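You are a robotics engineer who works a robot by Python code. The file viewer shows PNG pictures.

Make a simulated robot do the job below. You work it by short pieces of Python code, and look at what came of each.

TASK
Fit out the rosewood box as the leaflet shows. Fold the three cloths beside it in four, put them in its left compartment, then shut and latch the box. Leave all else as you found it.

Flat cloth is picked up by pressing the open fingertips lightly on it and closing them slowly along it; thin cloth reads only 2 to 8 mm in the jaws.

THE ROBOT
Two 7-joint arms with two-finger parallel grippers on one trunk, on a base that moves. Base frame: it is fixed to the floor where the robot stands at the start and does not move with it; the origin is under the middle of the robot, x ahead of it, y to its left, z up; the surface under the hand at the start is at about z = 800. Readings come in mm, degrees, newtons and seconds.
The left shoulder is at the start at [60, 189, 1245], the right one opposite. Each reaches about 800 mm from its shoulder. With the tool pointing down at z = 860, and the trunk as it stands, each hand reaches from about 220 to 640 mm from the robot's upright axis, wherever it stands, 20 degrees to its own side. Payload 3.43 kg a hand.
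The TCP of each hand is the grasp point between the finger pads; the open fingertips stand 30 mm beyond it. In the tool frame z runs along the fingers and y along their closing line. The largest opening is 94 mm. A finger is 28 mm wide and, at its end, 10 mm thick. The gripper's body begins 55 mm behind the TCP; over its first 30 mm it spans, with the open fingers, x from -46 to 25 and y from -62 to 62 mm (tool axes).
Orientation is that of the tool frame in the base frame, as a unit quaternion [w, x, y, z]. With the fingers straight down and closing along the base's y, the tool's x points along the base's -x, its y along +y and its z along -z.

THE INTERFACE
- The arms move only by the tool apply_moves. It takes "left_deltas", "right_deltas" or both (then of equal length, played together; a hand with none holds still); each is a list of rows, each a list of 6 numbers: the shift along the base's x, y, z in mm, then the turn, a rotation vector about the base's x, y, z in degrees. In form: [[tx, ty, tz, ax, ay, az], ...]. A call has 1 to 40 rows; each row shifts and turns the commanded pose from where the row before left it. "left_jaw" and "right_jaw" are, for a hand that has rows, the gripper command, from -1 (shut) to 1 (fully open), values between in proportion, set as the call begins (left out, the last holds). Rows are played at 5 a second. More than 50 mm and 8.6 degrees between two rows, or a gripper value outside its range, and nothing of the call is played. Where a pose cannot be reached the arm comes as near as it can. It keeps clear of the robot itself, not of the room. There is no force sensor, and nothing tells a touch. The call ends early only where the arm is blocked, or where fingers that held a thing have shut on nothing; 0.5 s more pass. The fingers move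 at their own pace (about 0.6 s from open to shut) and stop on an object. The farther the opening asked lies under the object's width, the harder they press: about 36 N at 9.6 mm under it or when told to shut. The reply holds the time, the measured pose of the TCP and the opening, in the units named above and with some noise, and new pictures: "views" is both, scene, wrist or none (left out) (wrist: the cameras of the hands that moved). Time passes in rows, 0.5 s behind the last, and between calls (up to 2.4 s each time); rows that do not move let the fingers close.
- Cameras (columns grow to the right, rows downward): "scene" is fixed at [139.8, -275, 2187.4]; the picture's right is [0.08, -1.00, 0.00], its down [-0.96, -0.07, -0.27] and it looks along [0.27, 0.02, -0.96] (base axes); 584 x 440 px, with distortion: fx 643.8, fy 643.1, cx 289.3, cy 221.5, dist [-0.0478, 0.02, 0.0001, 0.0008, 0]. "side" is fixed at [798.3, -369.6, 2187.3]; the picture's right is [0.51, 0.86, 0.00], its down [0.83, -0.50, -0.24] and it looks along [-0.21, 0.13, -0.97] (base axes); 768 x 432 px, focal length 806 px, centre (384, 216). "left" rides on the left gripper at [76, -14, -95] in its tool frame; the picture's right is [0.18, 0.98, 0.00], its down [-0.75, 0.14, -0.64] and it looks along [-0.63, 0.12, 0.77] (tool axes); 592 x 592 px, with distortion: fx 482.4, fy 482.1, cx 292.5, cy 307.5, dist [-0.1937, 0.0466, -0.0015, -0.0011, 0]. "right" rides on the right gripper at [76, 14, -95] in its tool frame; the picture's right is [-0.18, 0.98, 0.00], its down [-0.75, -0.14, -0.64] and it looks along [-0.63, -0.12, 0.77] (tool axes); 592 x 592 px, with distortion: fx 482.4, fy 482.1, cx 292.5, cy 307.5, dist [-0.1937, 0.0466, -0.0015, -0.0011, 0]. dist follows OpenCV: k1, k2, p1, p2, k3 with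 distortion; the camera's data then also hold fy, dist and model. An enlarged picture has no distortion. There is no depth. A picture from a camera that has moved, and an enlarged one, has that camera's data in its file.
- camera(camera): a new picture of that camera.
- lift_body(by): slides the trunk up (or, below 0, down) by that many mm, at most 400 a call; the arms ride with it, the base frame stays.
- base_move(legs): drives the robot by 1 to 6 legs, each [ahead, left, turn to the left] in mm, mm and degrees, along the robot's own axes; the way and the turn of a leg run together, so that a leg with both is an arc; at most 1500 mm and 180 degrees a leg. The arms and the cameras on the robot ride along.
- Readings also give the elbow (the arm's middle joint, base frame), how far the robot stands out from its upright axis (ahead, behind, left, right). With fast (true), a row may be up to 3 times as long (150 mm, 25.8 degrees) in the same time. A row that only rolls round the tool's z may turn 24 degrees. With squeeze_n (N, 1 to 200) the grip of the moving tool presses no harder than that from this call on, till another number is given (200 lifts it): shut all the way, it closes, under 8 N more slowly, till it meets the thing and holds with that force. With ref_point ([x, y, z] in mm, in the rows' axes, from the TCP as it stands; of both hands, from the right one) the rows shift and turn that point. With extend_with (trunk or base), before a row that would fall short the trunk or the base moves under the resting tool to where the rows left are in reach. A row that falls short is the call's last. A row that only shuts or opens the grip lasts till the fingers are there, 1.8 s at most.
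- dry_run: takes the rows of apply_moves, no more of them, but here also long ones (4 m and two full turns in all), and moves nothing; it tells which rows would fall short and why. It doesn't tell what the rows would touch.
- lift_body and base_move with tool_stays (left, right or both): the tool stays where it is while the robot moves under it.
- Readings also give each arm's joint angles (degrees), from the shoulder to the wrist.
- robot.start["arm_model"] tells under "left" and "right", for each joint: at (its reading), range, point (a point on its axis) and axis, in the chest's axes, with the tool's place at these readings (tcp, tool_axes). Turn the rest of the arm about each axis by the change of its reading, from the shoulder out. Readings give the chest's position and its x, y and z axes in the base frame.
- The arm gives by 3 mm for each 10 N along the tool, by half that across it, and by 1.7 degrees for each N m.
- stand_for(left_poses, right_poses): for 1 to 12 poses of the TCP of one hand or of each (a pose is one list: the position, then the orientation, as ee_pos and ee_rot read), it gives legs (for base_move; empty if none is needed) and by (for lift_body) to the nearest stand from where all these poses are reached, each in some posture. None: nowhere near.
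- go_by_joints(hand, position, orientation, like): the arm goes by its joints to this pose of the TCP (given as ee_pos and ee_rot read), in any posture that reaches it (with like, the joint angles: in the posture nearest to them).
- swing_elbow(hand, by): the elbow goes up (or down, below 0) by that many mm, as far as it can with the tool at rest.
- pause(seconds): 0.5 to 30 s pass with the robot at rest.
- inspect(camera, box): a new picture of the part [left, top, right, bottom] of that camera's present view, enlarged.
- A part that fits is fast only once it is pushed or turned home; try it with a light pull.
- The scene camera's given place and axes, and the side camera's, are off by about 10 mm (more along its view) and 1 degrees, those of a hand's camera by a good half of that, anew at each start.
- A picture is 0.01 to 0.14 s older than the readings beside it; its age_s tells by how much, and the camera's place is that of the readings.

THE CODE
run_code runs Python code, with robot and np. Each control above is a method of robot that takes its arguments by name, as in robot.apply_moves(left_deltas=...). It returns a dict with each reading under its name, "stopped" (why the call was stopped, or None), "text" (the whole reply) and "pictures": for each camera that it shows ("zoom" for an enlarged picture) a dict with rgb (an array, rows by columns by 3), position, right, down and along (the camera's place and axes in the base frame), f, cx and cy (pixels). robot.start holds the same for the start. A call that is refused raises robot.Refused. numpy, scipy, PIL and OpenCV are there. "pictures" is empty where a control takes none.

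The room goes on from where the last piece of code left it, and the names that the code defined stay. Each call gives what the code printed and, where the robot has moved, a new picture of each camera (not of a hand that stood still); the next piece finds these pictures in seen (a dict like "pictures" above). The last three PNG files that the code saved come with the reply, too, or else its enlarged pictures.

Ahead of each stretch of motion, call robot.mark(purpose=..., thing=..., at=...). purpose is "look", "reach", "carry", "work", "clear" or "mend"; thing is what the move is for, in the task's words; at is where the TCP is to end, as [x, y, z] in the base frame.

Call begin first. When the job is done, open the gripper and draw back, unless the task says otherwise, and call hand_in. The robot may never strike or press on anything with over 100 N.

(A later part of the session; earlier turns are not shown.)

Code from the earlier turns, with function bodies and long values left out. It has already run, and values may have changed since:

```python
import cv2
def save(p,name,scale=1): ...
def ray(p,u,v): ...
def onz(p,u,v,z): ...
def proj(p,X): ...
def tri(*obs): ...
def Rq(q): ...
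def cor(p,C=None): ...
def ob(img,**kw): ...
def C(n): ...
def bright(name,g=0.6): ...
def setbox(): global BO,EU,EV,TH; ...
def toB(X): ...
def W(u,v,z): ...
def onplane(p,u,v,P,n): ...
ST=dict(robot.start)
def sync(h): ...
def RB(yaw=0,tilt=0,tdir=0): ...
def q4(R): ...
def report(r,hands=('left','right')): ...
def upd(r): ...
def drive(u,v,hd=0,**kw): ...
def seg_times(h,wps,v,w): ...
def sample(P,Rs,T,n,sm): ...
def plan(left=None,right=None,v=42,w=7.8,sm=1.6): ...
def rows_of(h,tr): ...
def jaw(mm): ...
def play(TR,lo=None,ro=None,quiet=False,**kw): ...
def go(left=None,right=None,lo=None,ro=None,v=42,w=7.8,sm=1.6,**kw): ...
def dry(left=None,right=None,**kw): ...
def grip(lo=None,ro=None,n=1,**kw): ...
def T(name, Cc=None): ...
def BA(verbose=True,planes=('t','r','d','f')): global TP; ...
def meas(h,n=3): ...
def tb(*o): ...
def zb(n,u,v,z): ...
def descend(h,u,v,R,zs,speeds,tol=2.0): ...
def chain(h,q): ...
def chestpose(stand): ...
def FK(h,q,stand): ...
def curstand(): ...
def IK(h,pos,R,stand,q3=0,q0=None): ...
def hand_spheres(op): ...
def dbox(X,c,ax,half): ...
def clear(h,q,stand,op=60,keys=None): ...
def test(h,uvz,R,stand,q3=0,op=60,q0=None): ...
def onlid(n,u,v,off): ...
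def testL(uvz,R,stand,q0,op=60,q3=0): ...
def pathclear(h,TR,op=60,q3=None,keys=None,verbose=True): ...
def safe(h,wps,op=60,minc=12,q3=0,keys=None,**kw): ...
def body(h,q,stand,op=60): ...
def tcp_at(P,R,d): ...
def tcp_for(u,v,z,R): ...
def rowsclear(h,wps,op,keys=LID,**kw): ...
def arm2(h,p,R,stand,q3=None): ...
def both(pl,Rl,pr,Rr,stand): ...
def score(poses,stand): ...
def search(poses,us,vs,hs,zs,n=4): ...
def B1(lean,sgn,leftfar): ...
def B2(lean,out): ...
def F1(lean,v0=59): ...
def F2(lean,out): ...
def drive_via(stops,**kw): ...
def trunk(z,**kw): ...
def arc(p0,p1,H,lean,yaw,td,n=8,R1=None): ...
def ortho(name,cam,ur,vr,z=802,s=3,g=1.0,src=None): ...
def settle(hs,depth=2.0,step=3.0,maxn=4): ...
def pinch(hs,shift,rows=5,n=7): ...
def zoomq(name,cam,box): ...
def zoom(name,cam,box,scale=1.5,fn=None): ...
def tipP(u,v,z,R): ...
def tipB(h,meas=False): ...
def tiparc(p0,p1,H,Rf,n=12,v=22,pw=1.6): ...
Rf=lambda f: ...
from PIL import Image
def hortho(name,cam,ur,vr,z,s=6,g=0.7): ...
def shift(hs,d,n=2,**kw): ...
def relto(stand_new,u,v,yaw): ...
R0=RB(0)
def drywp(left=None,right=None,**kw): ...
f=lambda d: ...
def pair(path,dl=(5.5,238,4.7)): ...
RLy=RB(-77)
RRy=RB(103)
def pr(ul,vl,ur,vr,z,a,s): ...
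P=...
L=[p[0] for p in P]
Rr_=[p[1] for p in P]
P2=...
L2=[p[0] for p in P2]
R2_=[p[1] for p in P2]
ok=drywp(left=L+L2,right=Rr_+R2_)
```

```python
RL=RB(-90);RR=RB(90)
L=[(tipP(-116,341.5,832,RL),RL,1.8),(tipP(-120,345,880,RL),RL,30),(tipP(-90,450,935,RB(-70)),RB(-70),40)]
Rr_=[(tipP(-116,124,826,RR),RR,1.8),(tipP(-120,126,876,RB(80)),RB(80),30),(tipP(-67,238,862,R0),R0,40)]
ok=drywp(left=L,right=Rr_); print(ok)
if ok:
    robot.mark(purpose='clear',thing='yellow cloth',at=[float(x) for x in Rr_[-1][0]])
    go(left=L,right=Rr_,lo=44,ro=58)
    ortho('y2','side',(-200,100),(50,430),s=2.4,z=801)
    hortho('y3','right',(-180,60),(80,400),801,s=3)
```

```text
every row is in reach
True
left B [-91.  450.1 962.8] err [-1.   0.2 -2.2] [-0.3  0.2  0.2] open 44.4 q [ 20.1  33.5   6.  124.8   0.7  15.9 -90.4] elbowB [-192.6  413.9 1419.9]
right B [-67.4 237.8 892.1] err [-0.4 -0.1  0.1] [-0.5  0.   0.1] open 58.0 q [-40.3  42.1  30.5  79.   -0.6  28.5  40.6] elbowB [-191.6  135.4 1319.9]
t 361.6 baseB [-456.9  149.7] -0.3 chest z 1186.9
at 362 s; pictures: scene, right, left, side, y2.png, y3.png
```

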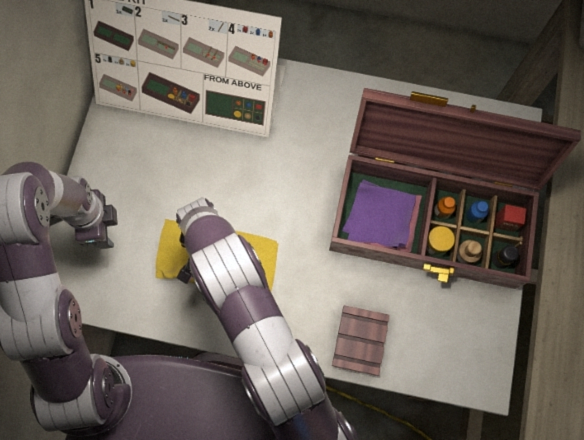

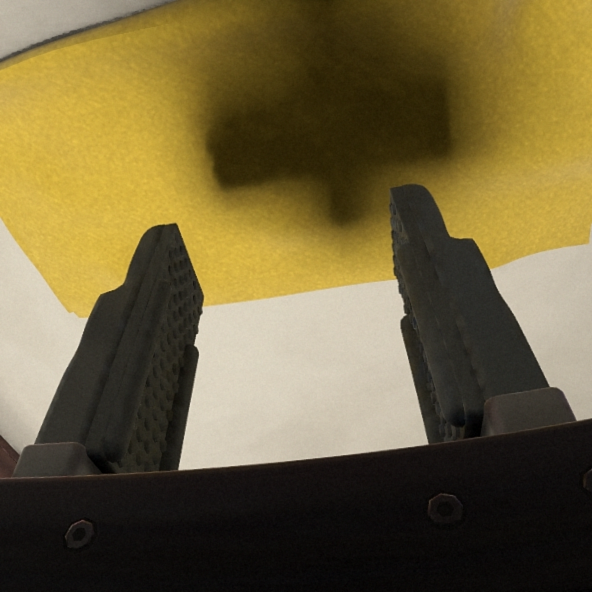

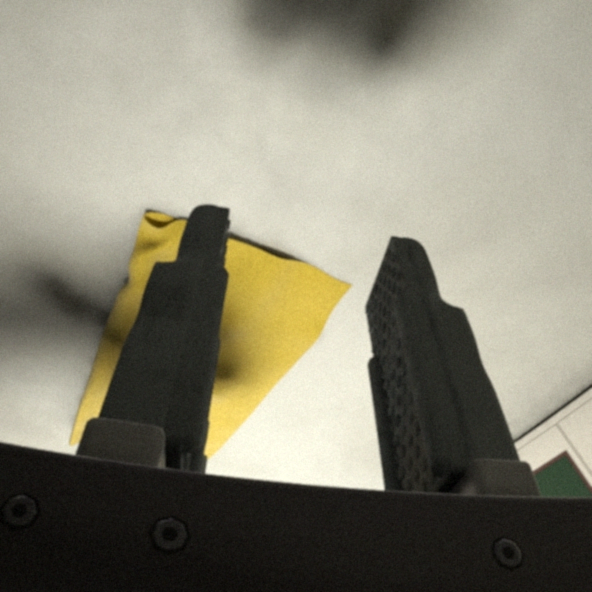

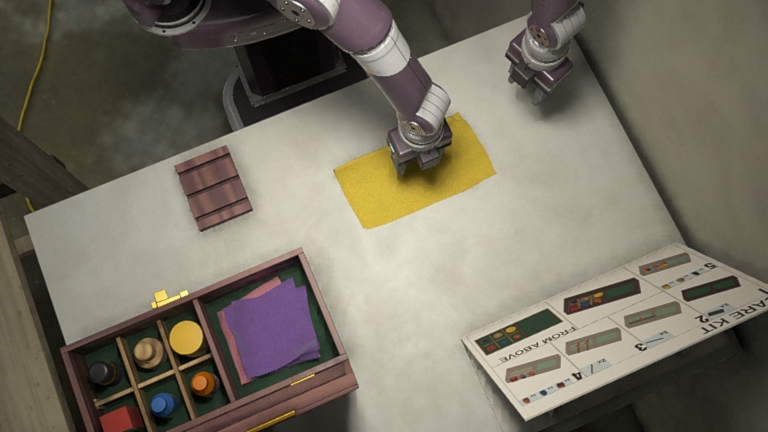

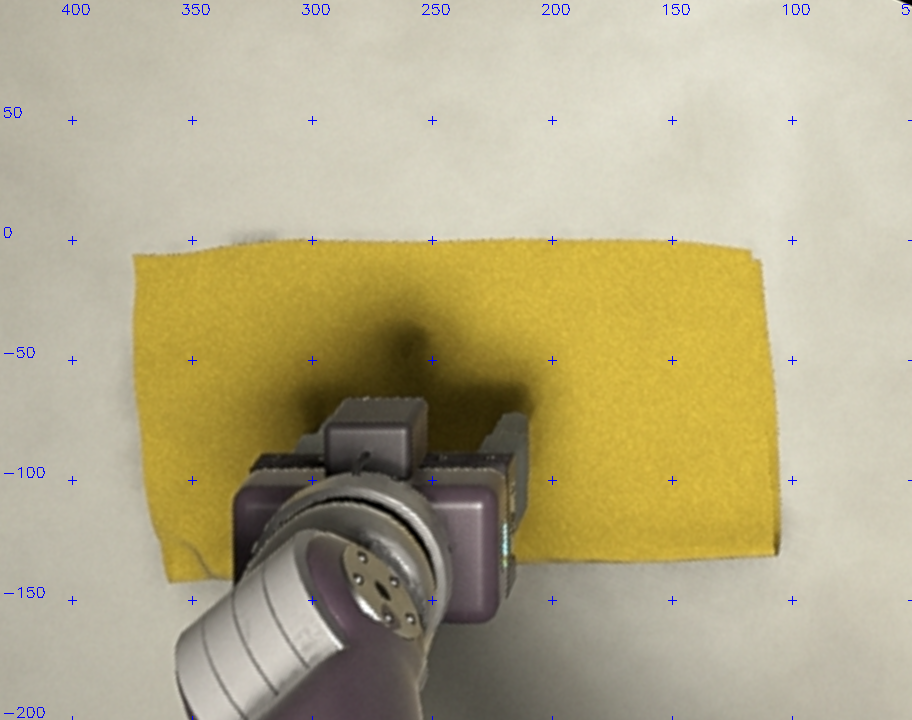

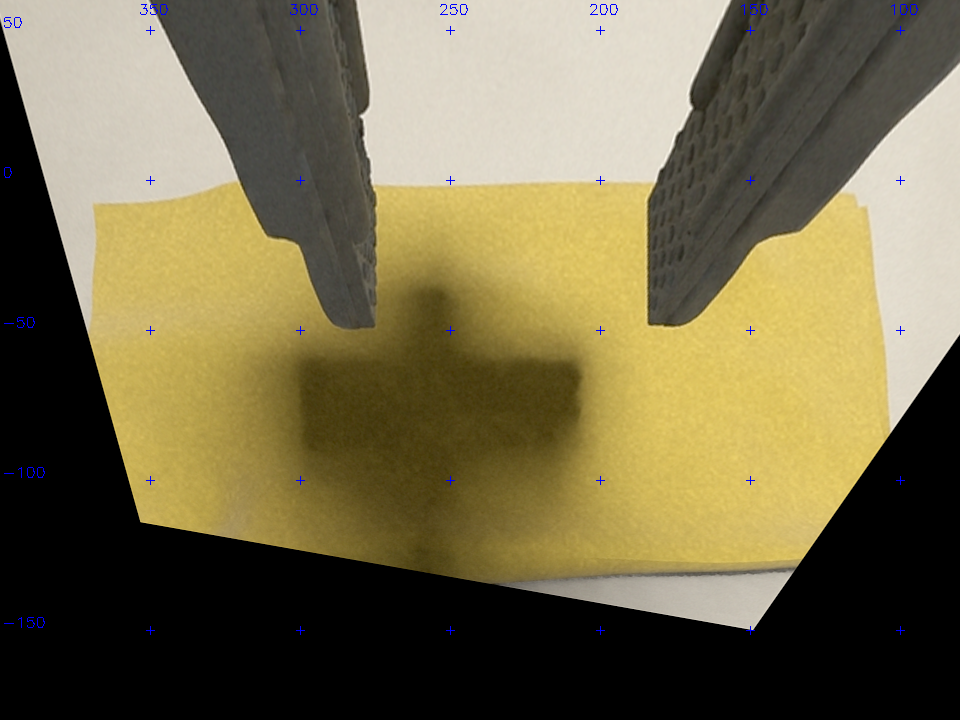

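```python
Ry=RB(2)
robot.mark(purpose='reach',thing='yellow cloth',at=[float(x) for x in tipP(-68,236,800,Ry)])
go(right=[(tipP(-67.5,236.3,811,Ry),Ry,20),(tipP(-67.5,236.3,797.2,Ry),Ry,6)],sm=1.0)
settle(['right'],depth=3.2)
pinch(['right'],{'right':0*EV},rows=12)
grip(ro=0,n=3,squeeze_n=30)
print(tipB('right',True))
```

```text
right B [-68.  235.7 829.5] err [-0.6 -0.5  2.3] [-0.3 -0.1 -0.1] open 58.0 q [-40.1  51.6  31.7  73.2  -0.7  23.4  38.7] elbowB [-177.   146.7 1270. ]
t 363.3 baseB [-456.9  149.7] -0.3 chest z 1187.0
{'right': (829.5, np.float64(2.3))}
right B [-67.8 236.1 829.6] err [-0.3 -0.1  2.4] [-0.1 -0.1 -0.2] open 11.7 q [-40.1  51.6  31.7  73.2  -0.5  23.3  38.5] elbowB [-176.9  145.5 1269.9]
t 369.0 baseB [-456.9  149.7] -0.3 chest z 1186.9
right B [-67.6 236.4 829.8] err [-0.1  0.1  2.6] [-0.  -0.3 -0.1] open 9.9 q [-40.1  51.5  31.9  73.3  -0.5  23.   38.5] elbowB [-176.9  145.5 1269.9]
t 369.7 baseB [-456.9  149.7] -0.3 chest z 1186.9
[-67.4 236.4 799.8]
at 370 s; pictures: scene, right, side
```

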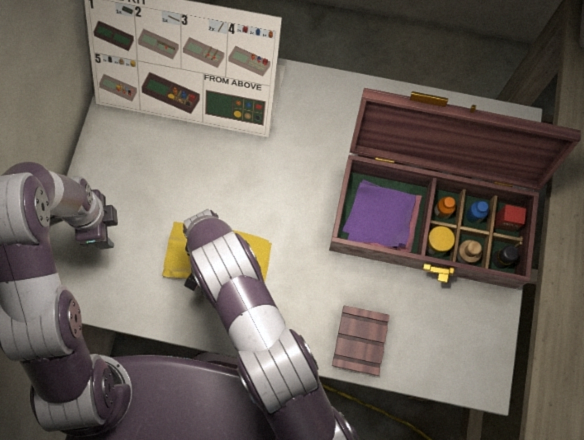

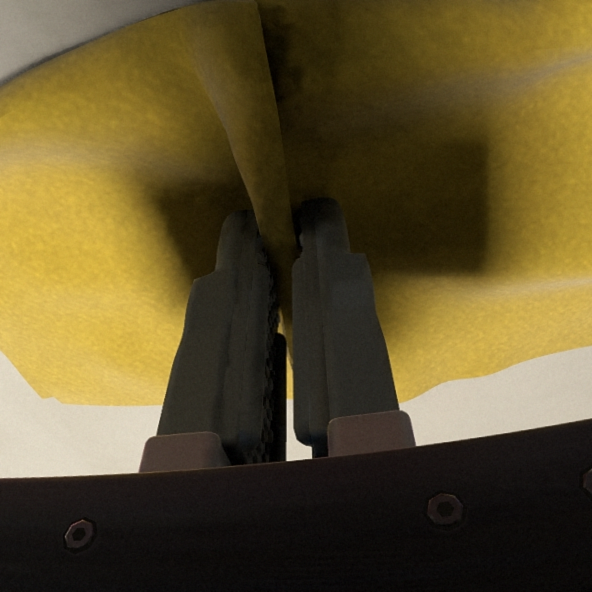

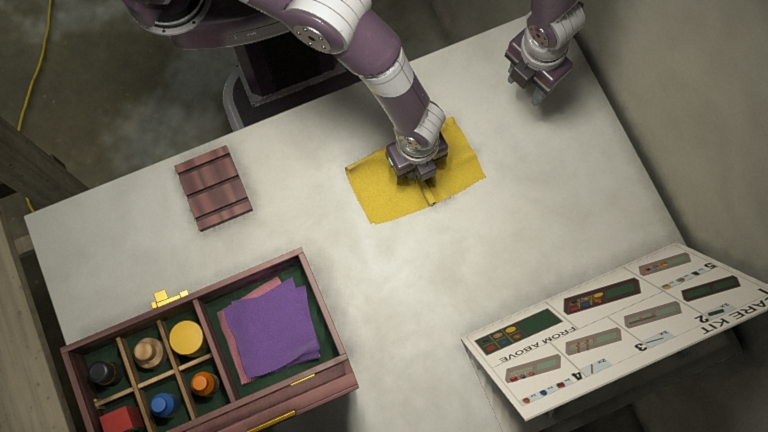

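```python
zoom('p1','right',[190,130,390,330],4.0); bright('p1',0.5)
ortho('y4','side',(-200,100),(50,430),s=2.4,z=801)
```

```text
at 370 s; pictures: y4.png
```

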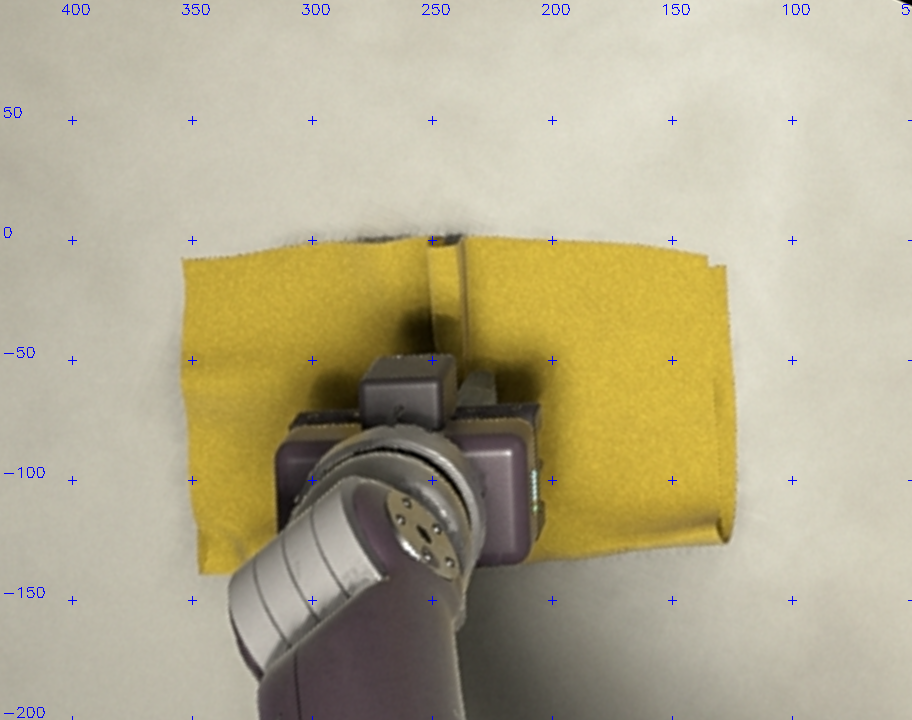

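```python
p=C('p1'); im=(255*(p['rgb']/255.)**0.5).astype(np.uint8); im=cv2.resize(im,(900,900),interpolation=cv2.INTER_CUBIC); Image.fromarray(im).save('p1b.png')
print(ST.get('right_opening'), [k for k in ST.keys()])
```

```text
9.9 ['stopped', 'text', 'time', 'left_ee_pos', 'left_ee_rot', 'left_opening', 'left_joint angles', 'left_elbow', 'right_ee_pos', 'right_ee_rot', 'right_opening', 'right_joint angles', 'right_elbow', 'trunk travel left (down, up)', 'robot x, y, heading', 'stands out', 'chest position', 'chest axes', 'pictures', 'arm_model', "left joints allow a turn about the tool's z of", "right joints allow a turn about the tool's z of"]
at 370 s; pictures: p1b.png
```

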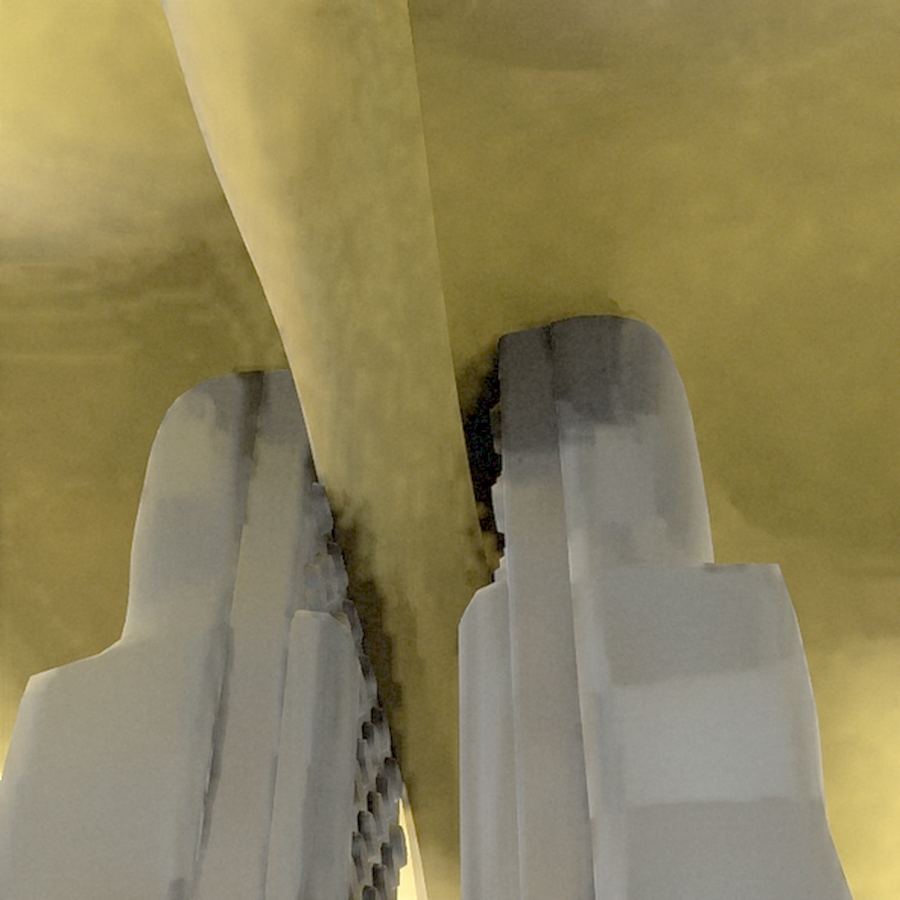

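```python
robot.mark(purpose='mend',thing='yellow cloth',at=[float(x) for x in tipP(-67.5,233,800,Ry)])
go(right=[(tipP(-67.5,236.3,805,Ry),Ry,4)],sm=1.0)
print(ST['right_opening'])
```

```text
right B [-68.1 235.7 835.2] err [-0.7 -0.5  0.2] [-0.1 -0.2 -0.1] open 9.7 q [-40.1  50.4  31.9  74.1  -0.5  23.4  38.5] elbowB [-177.8  145.4 1275.2]
t 370.6 baseB [-456.9  149.7] -0.3 chest z 1186.9
9.7
at 371 s; pictures: scene, right, side
```

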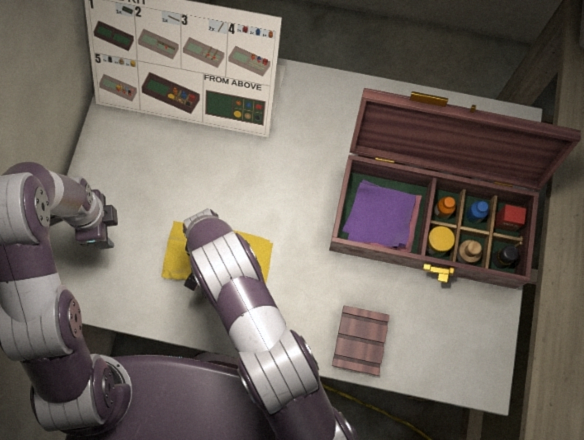

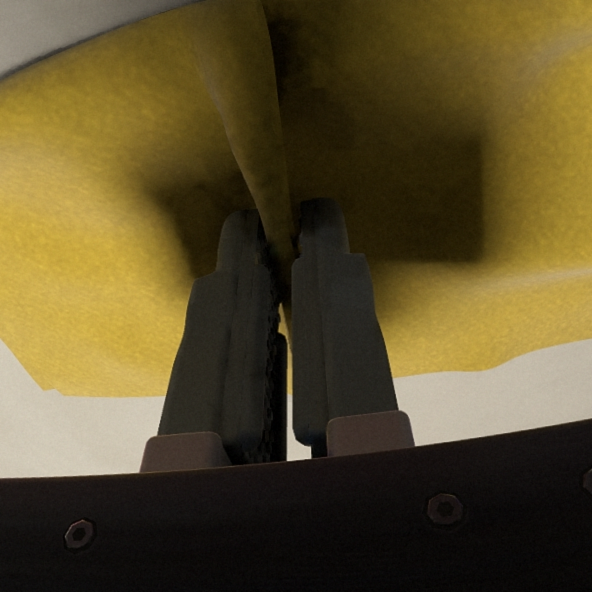

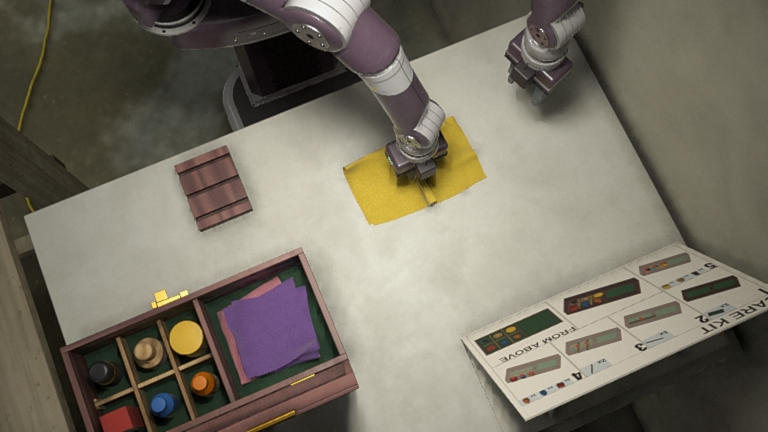

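```python
go(right=[(tipP(-67.5,233.3,806,Ry),Ry,1.5)],sm=1.0,ro=38)
go(right=[(tipP(-67.5,233.3,796.4,Ry),Ry,5)],sm=1.0)
pinch(['right'],{'right':0*EV},rows=8)
grip(ro=0,n=3,squeeze_n=30)
print(tipB('right',True))
ortho('y4','side',(-200,100),(50,430),s=2.4,z=801)
```

```text
right B [-68.7 232.6 835.7] err [-1.3 -0.6 -0.3] [-0.2 -0.1 -0.1] open 37.7 q [-39.8  50.   32.1  74.6  -0.5  23.1  38.2] elbowB [-177.5  143.5 1277.2]
t 372.0 baseB [-456.9  149.7] -0.3 chest z 1186.9
right B [-68.5 232.4 829.8] err [-1.1 -0.8  3.4] [-0.2 -0.2 -0.1] open 37.7 q [-39.8  51.3  32.1  73.7  -0.6  22.9  38.3] elbowB [-176.7  144.5 1270.9]
t 372.9 baseB [-456.9  149.6] -0.3 chest z 1187.2
right B [-67.6 232.9 829.5] err [-0.2 -0.4  3.1] [-0.2 -0.1  0.1] open 11.7 q [-39.7  51.4  31.9  73.5  -0.5  23.2  37.9] elbowB [-175.7  144.6 1271.1]
t 376.7 baseB [-456.9  149.7] -0.3 chest z 1187.0
right B [-67.5 233.1 829.5] err [ 0.  -0.3  3.1] [-0.2 -0.1  0.1] open 9.4 q [-39.7  51.4  31.9  73.4  -0.5  23.2  37.8] elbowB [-175.5  144.6 1270.1]
t 377.4 baseB [-457.   149.6] -0.3 chest z 1187.0
[-67.4 232.9 799.5]
at 377 s; pictures: scene, right, side, y4.png
```

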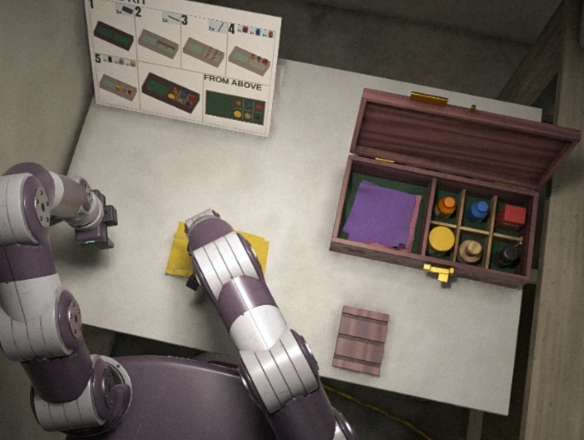

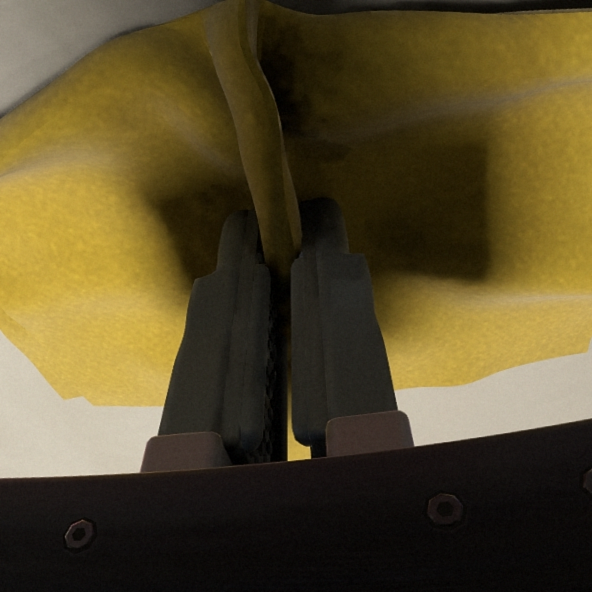

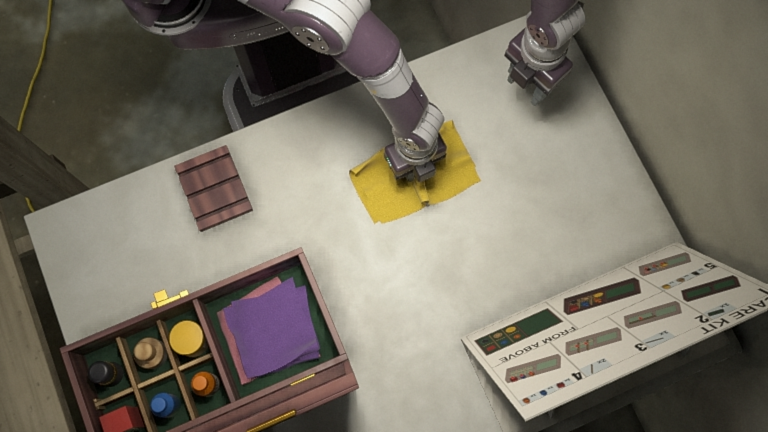

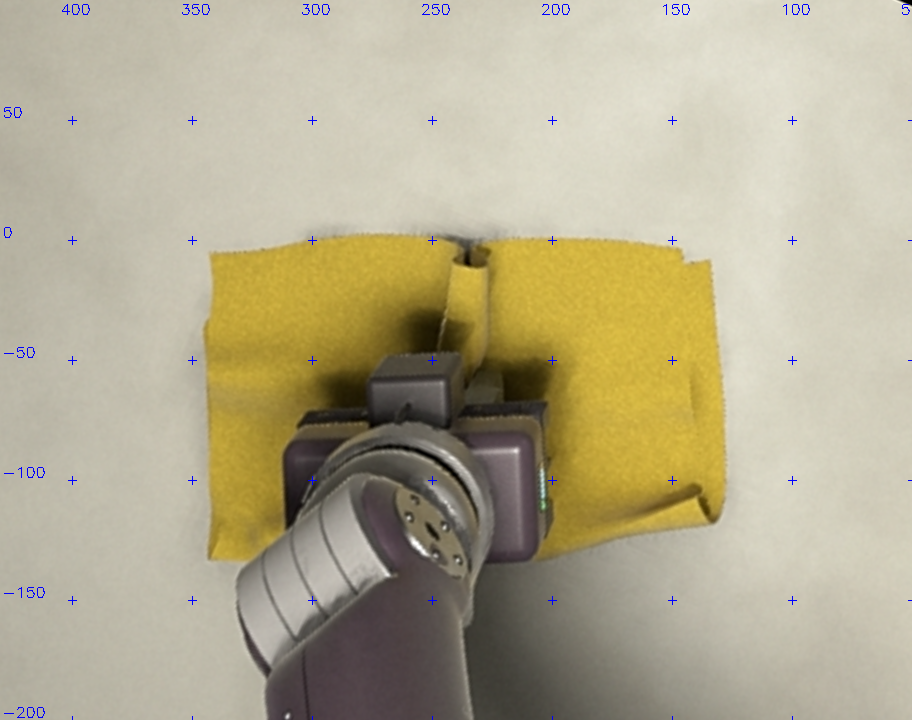

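```python
zoom('p1','right',[190,130,390,330],4.0)
p=C('p1'); im=(255*(p['rgb']/255.)**0.5).astype(np.uint8); im=cv2.resize(im,(900,900),interpolation=cv2.INTER_CUBIC); Image.fromarray(im).save('p1b.png')
zoom('p2','right',[150,0,350,200],4.0)
p=C('p2'); im=(255*(p['rgb']/255.)**0.5).astype(np.uint8); im=cv2.resize(im,(900,900),interpolation=cv2.INTER_CUBIC); Image.fromarray(im).save('p2b.png')
zoom('p3','left',[60,180,360,480],3.0)
```

```text
at 377 s; pictures: p1b.png, p2b.png, p3.png
```

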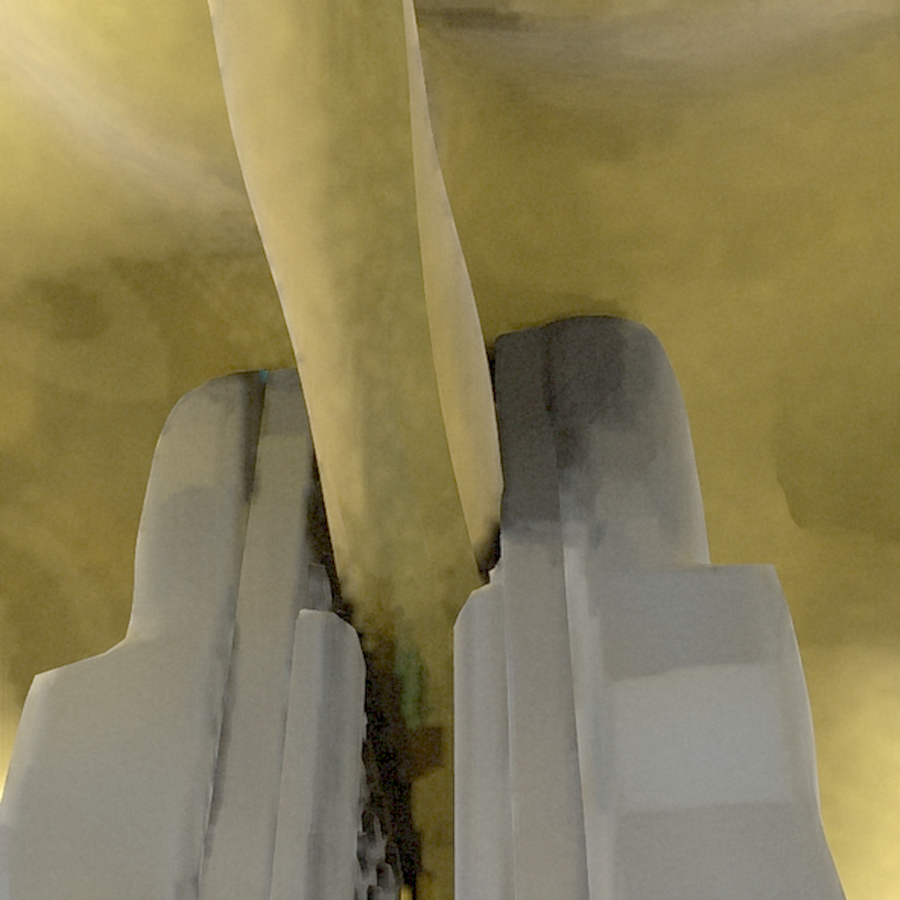

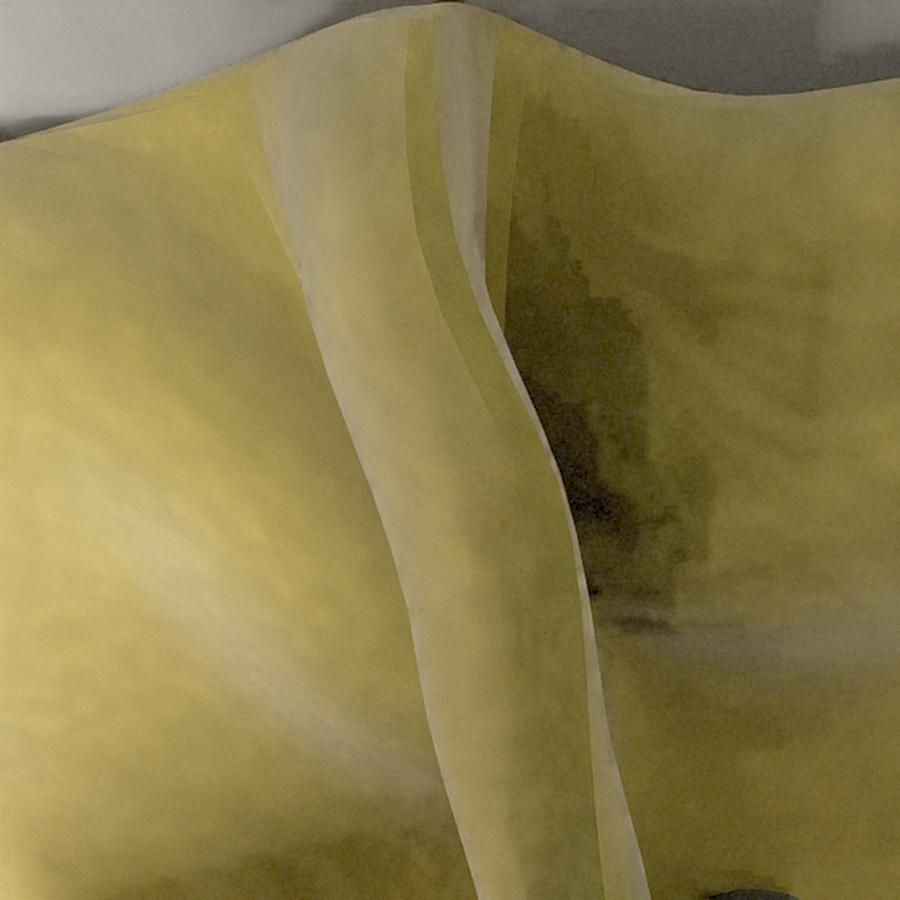

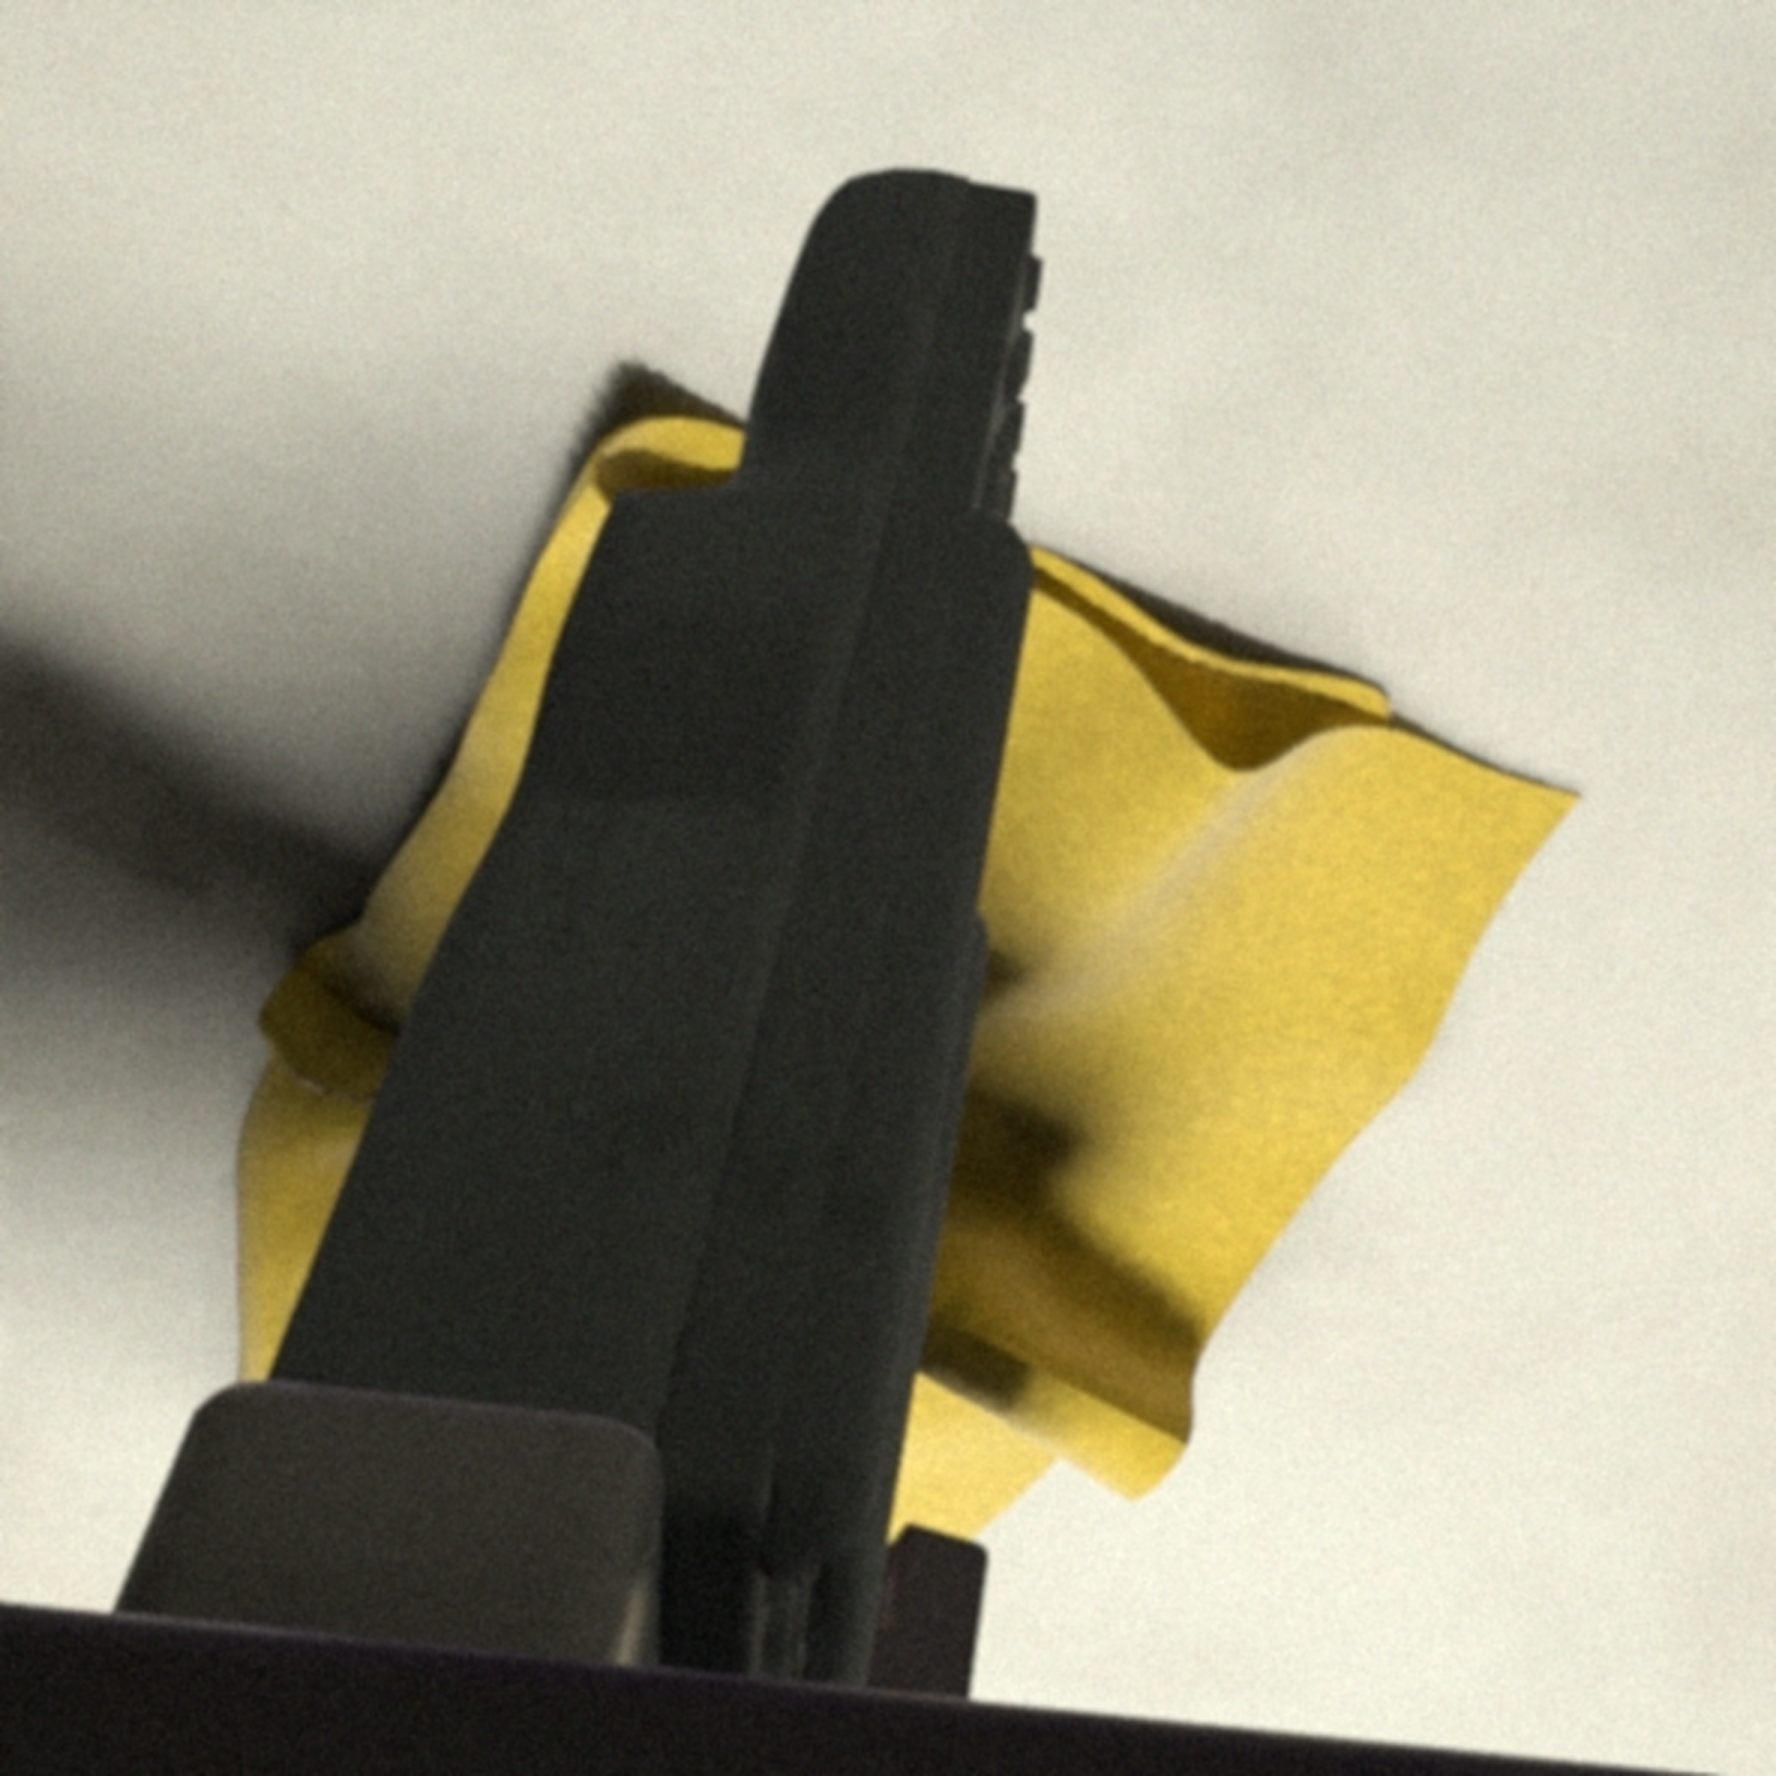

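```python
robot.mark(purpose='work',thing='yellow cloth',at=[float(x) for x in tipP(-67.5,233,830,Ry)])
go(right=[(tipP(-67.5,233.3,830,Ry),Ry,7)],sm=1.0)
ortho('y4','side',(-200,100),(50,430),s=2.4,z=801)
zoom('p3','left',[60,180,360,480],1.5)
```

```text
right B [-68.2 232.4 860.4] err [-0.8 -0.8  0.4] [-0.3  0.   0.1] open 9.2 q [-39.7  46.2  31.8  76.9  -0.5  25.2  37.9] elbowB [-182.9  138.5 1296.1]
t 379.0 baseB [-456.9  149.7] -0.3 chest z 1187.1
at 379 s; pictures: scene, right, side, y4.png, p3.png
```

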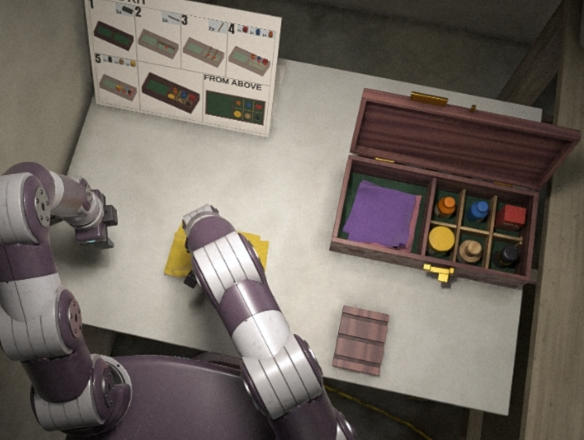

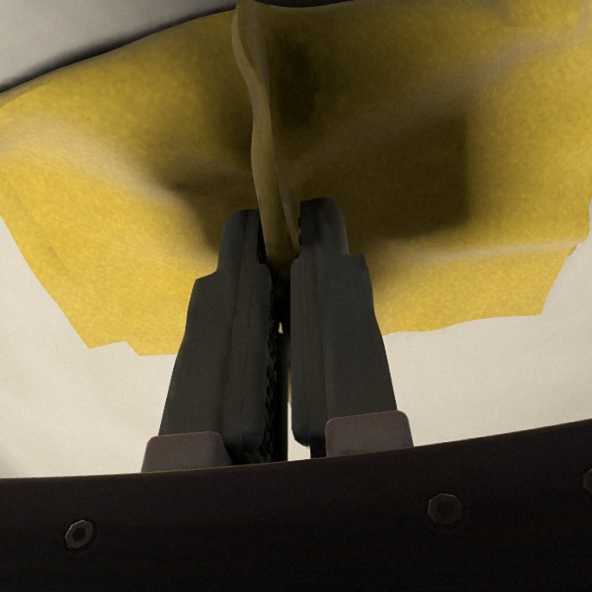

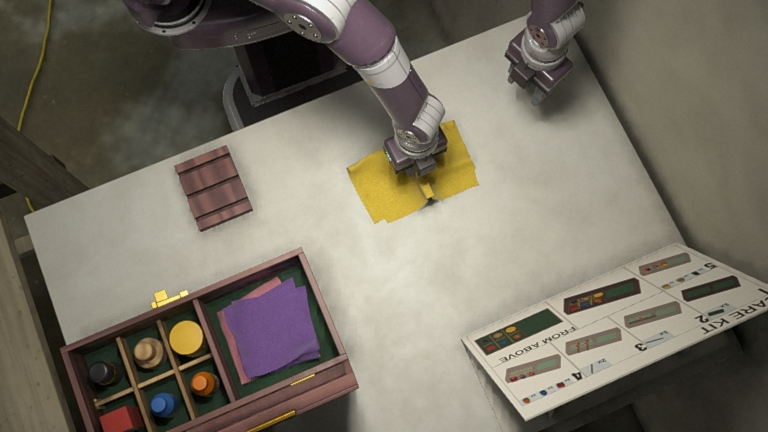

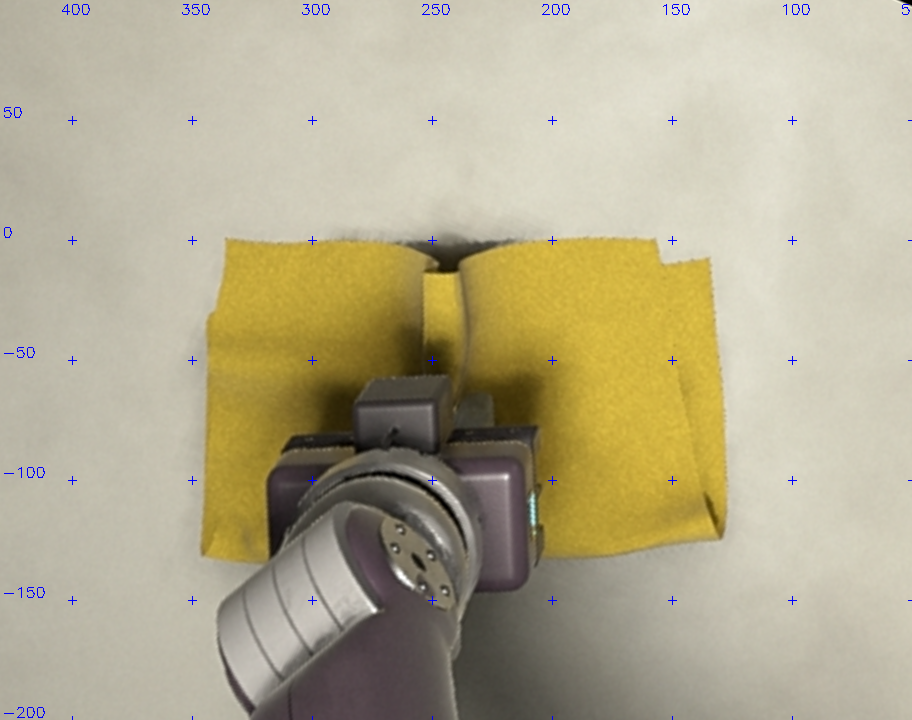

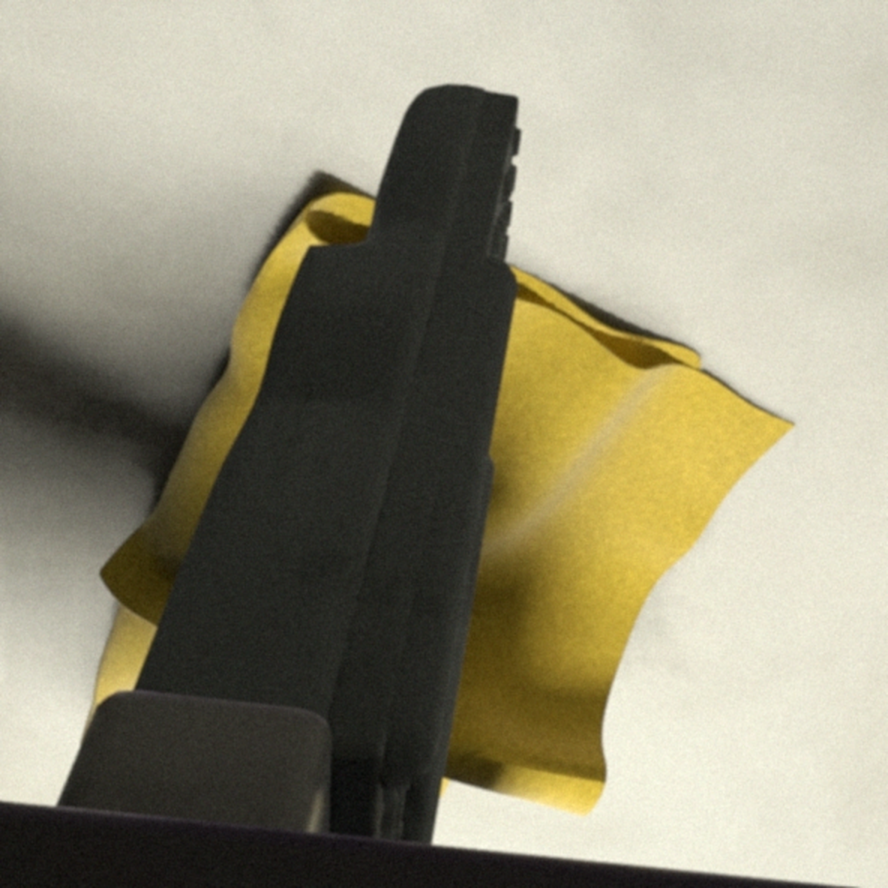

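```python
robot.mark(purpose='mend',thing='yellow cloth',at=[float(x) for x in tipP(-67.5,233,800,Ry)])
go(right=[(tipP(-67.5,233.3,798,Ry),Ry,7)],sm=1.0)
ortho('y4','side',(-200,100),(50,430),s=2.4,z=801)
zoom('p3','left',[60,180,360,480],1.5)
```

```text
right B [-67.9 232.8 829.4] err [-0.5 -0.5  1.4] [-0.2 -0.1  0.1] open 9.2 q [-39.8  51.3  32.   73.5  -0.5  23.1  37.8] elbowB [-175.7  144.6 1271.1]
t 380.5 baseB [-456.9  149.7] -0.3 chest z 1187.2
at 381 s; pictures: scene, right, side, y4.png, p3.png
```

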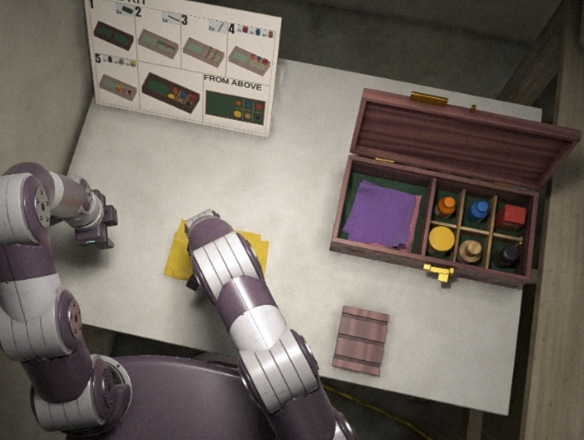

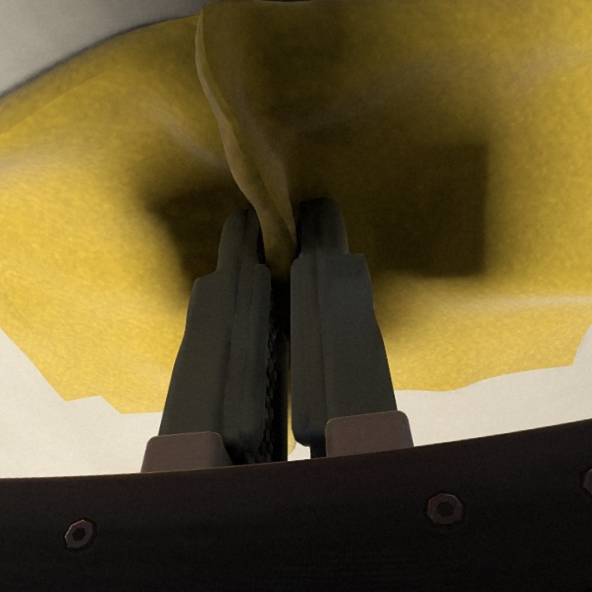

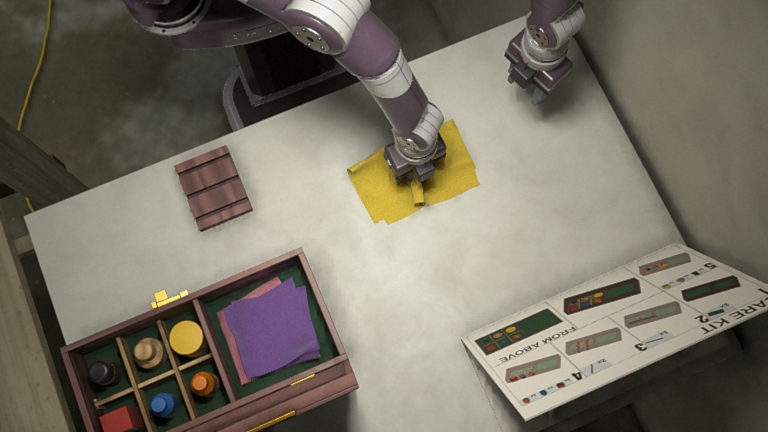

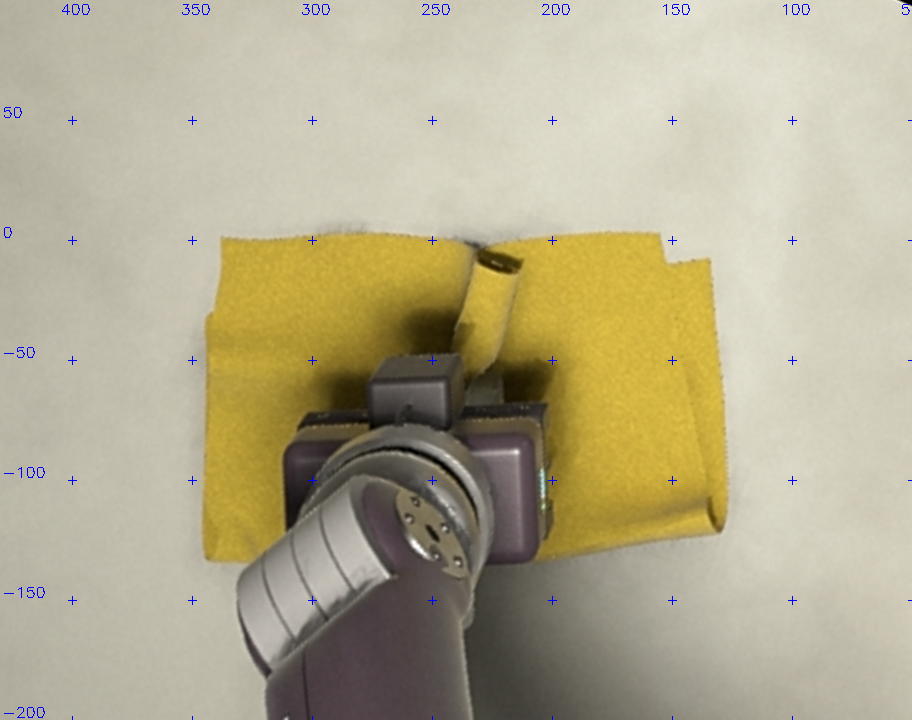

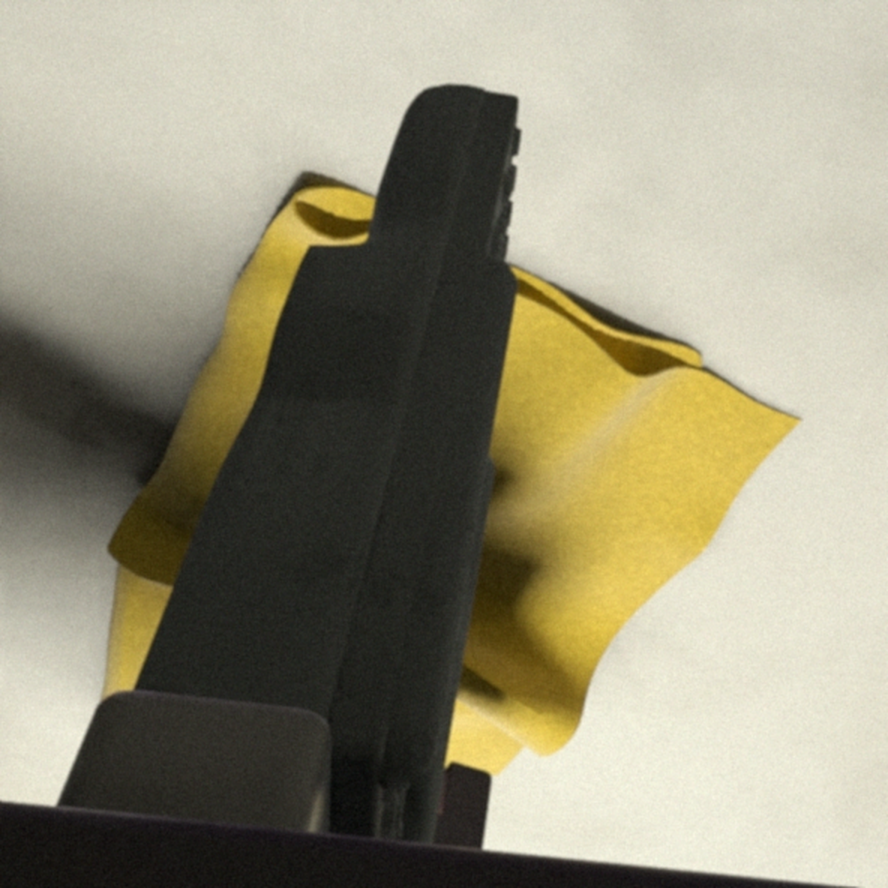

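```python
go(right=[(tipP(-67.5,233.3,796.8,Ry),Ry,3)],sm=1.0,quiet=True)
grip(ro=72,n=4)
ortho('y4','side',(-200,100),(50,430),s=2.4,z=801)
zoom('p3','left',[60,180,360,480],1.5)
```

```text
right B [-67.2 233.5 829.5] err [0.3 0.1 2.7] [-0.2 -0.1  0.2] open 71.5 q [-39.8  51.5  31.9  73.3  -0.5  23.3  37.8] elbowB [-175.8  144.6 1269.9]
t 382.7 baseB [-456.9  149.7] -0.3 chest z 1187.0
at 383 s; pictures: scene, right, side, y4.png, p3.png
```

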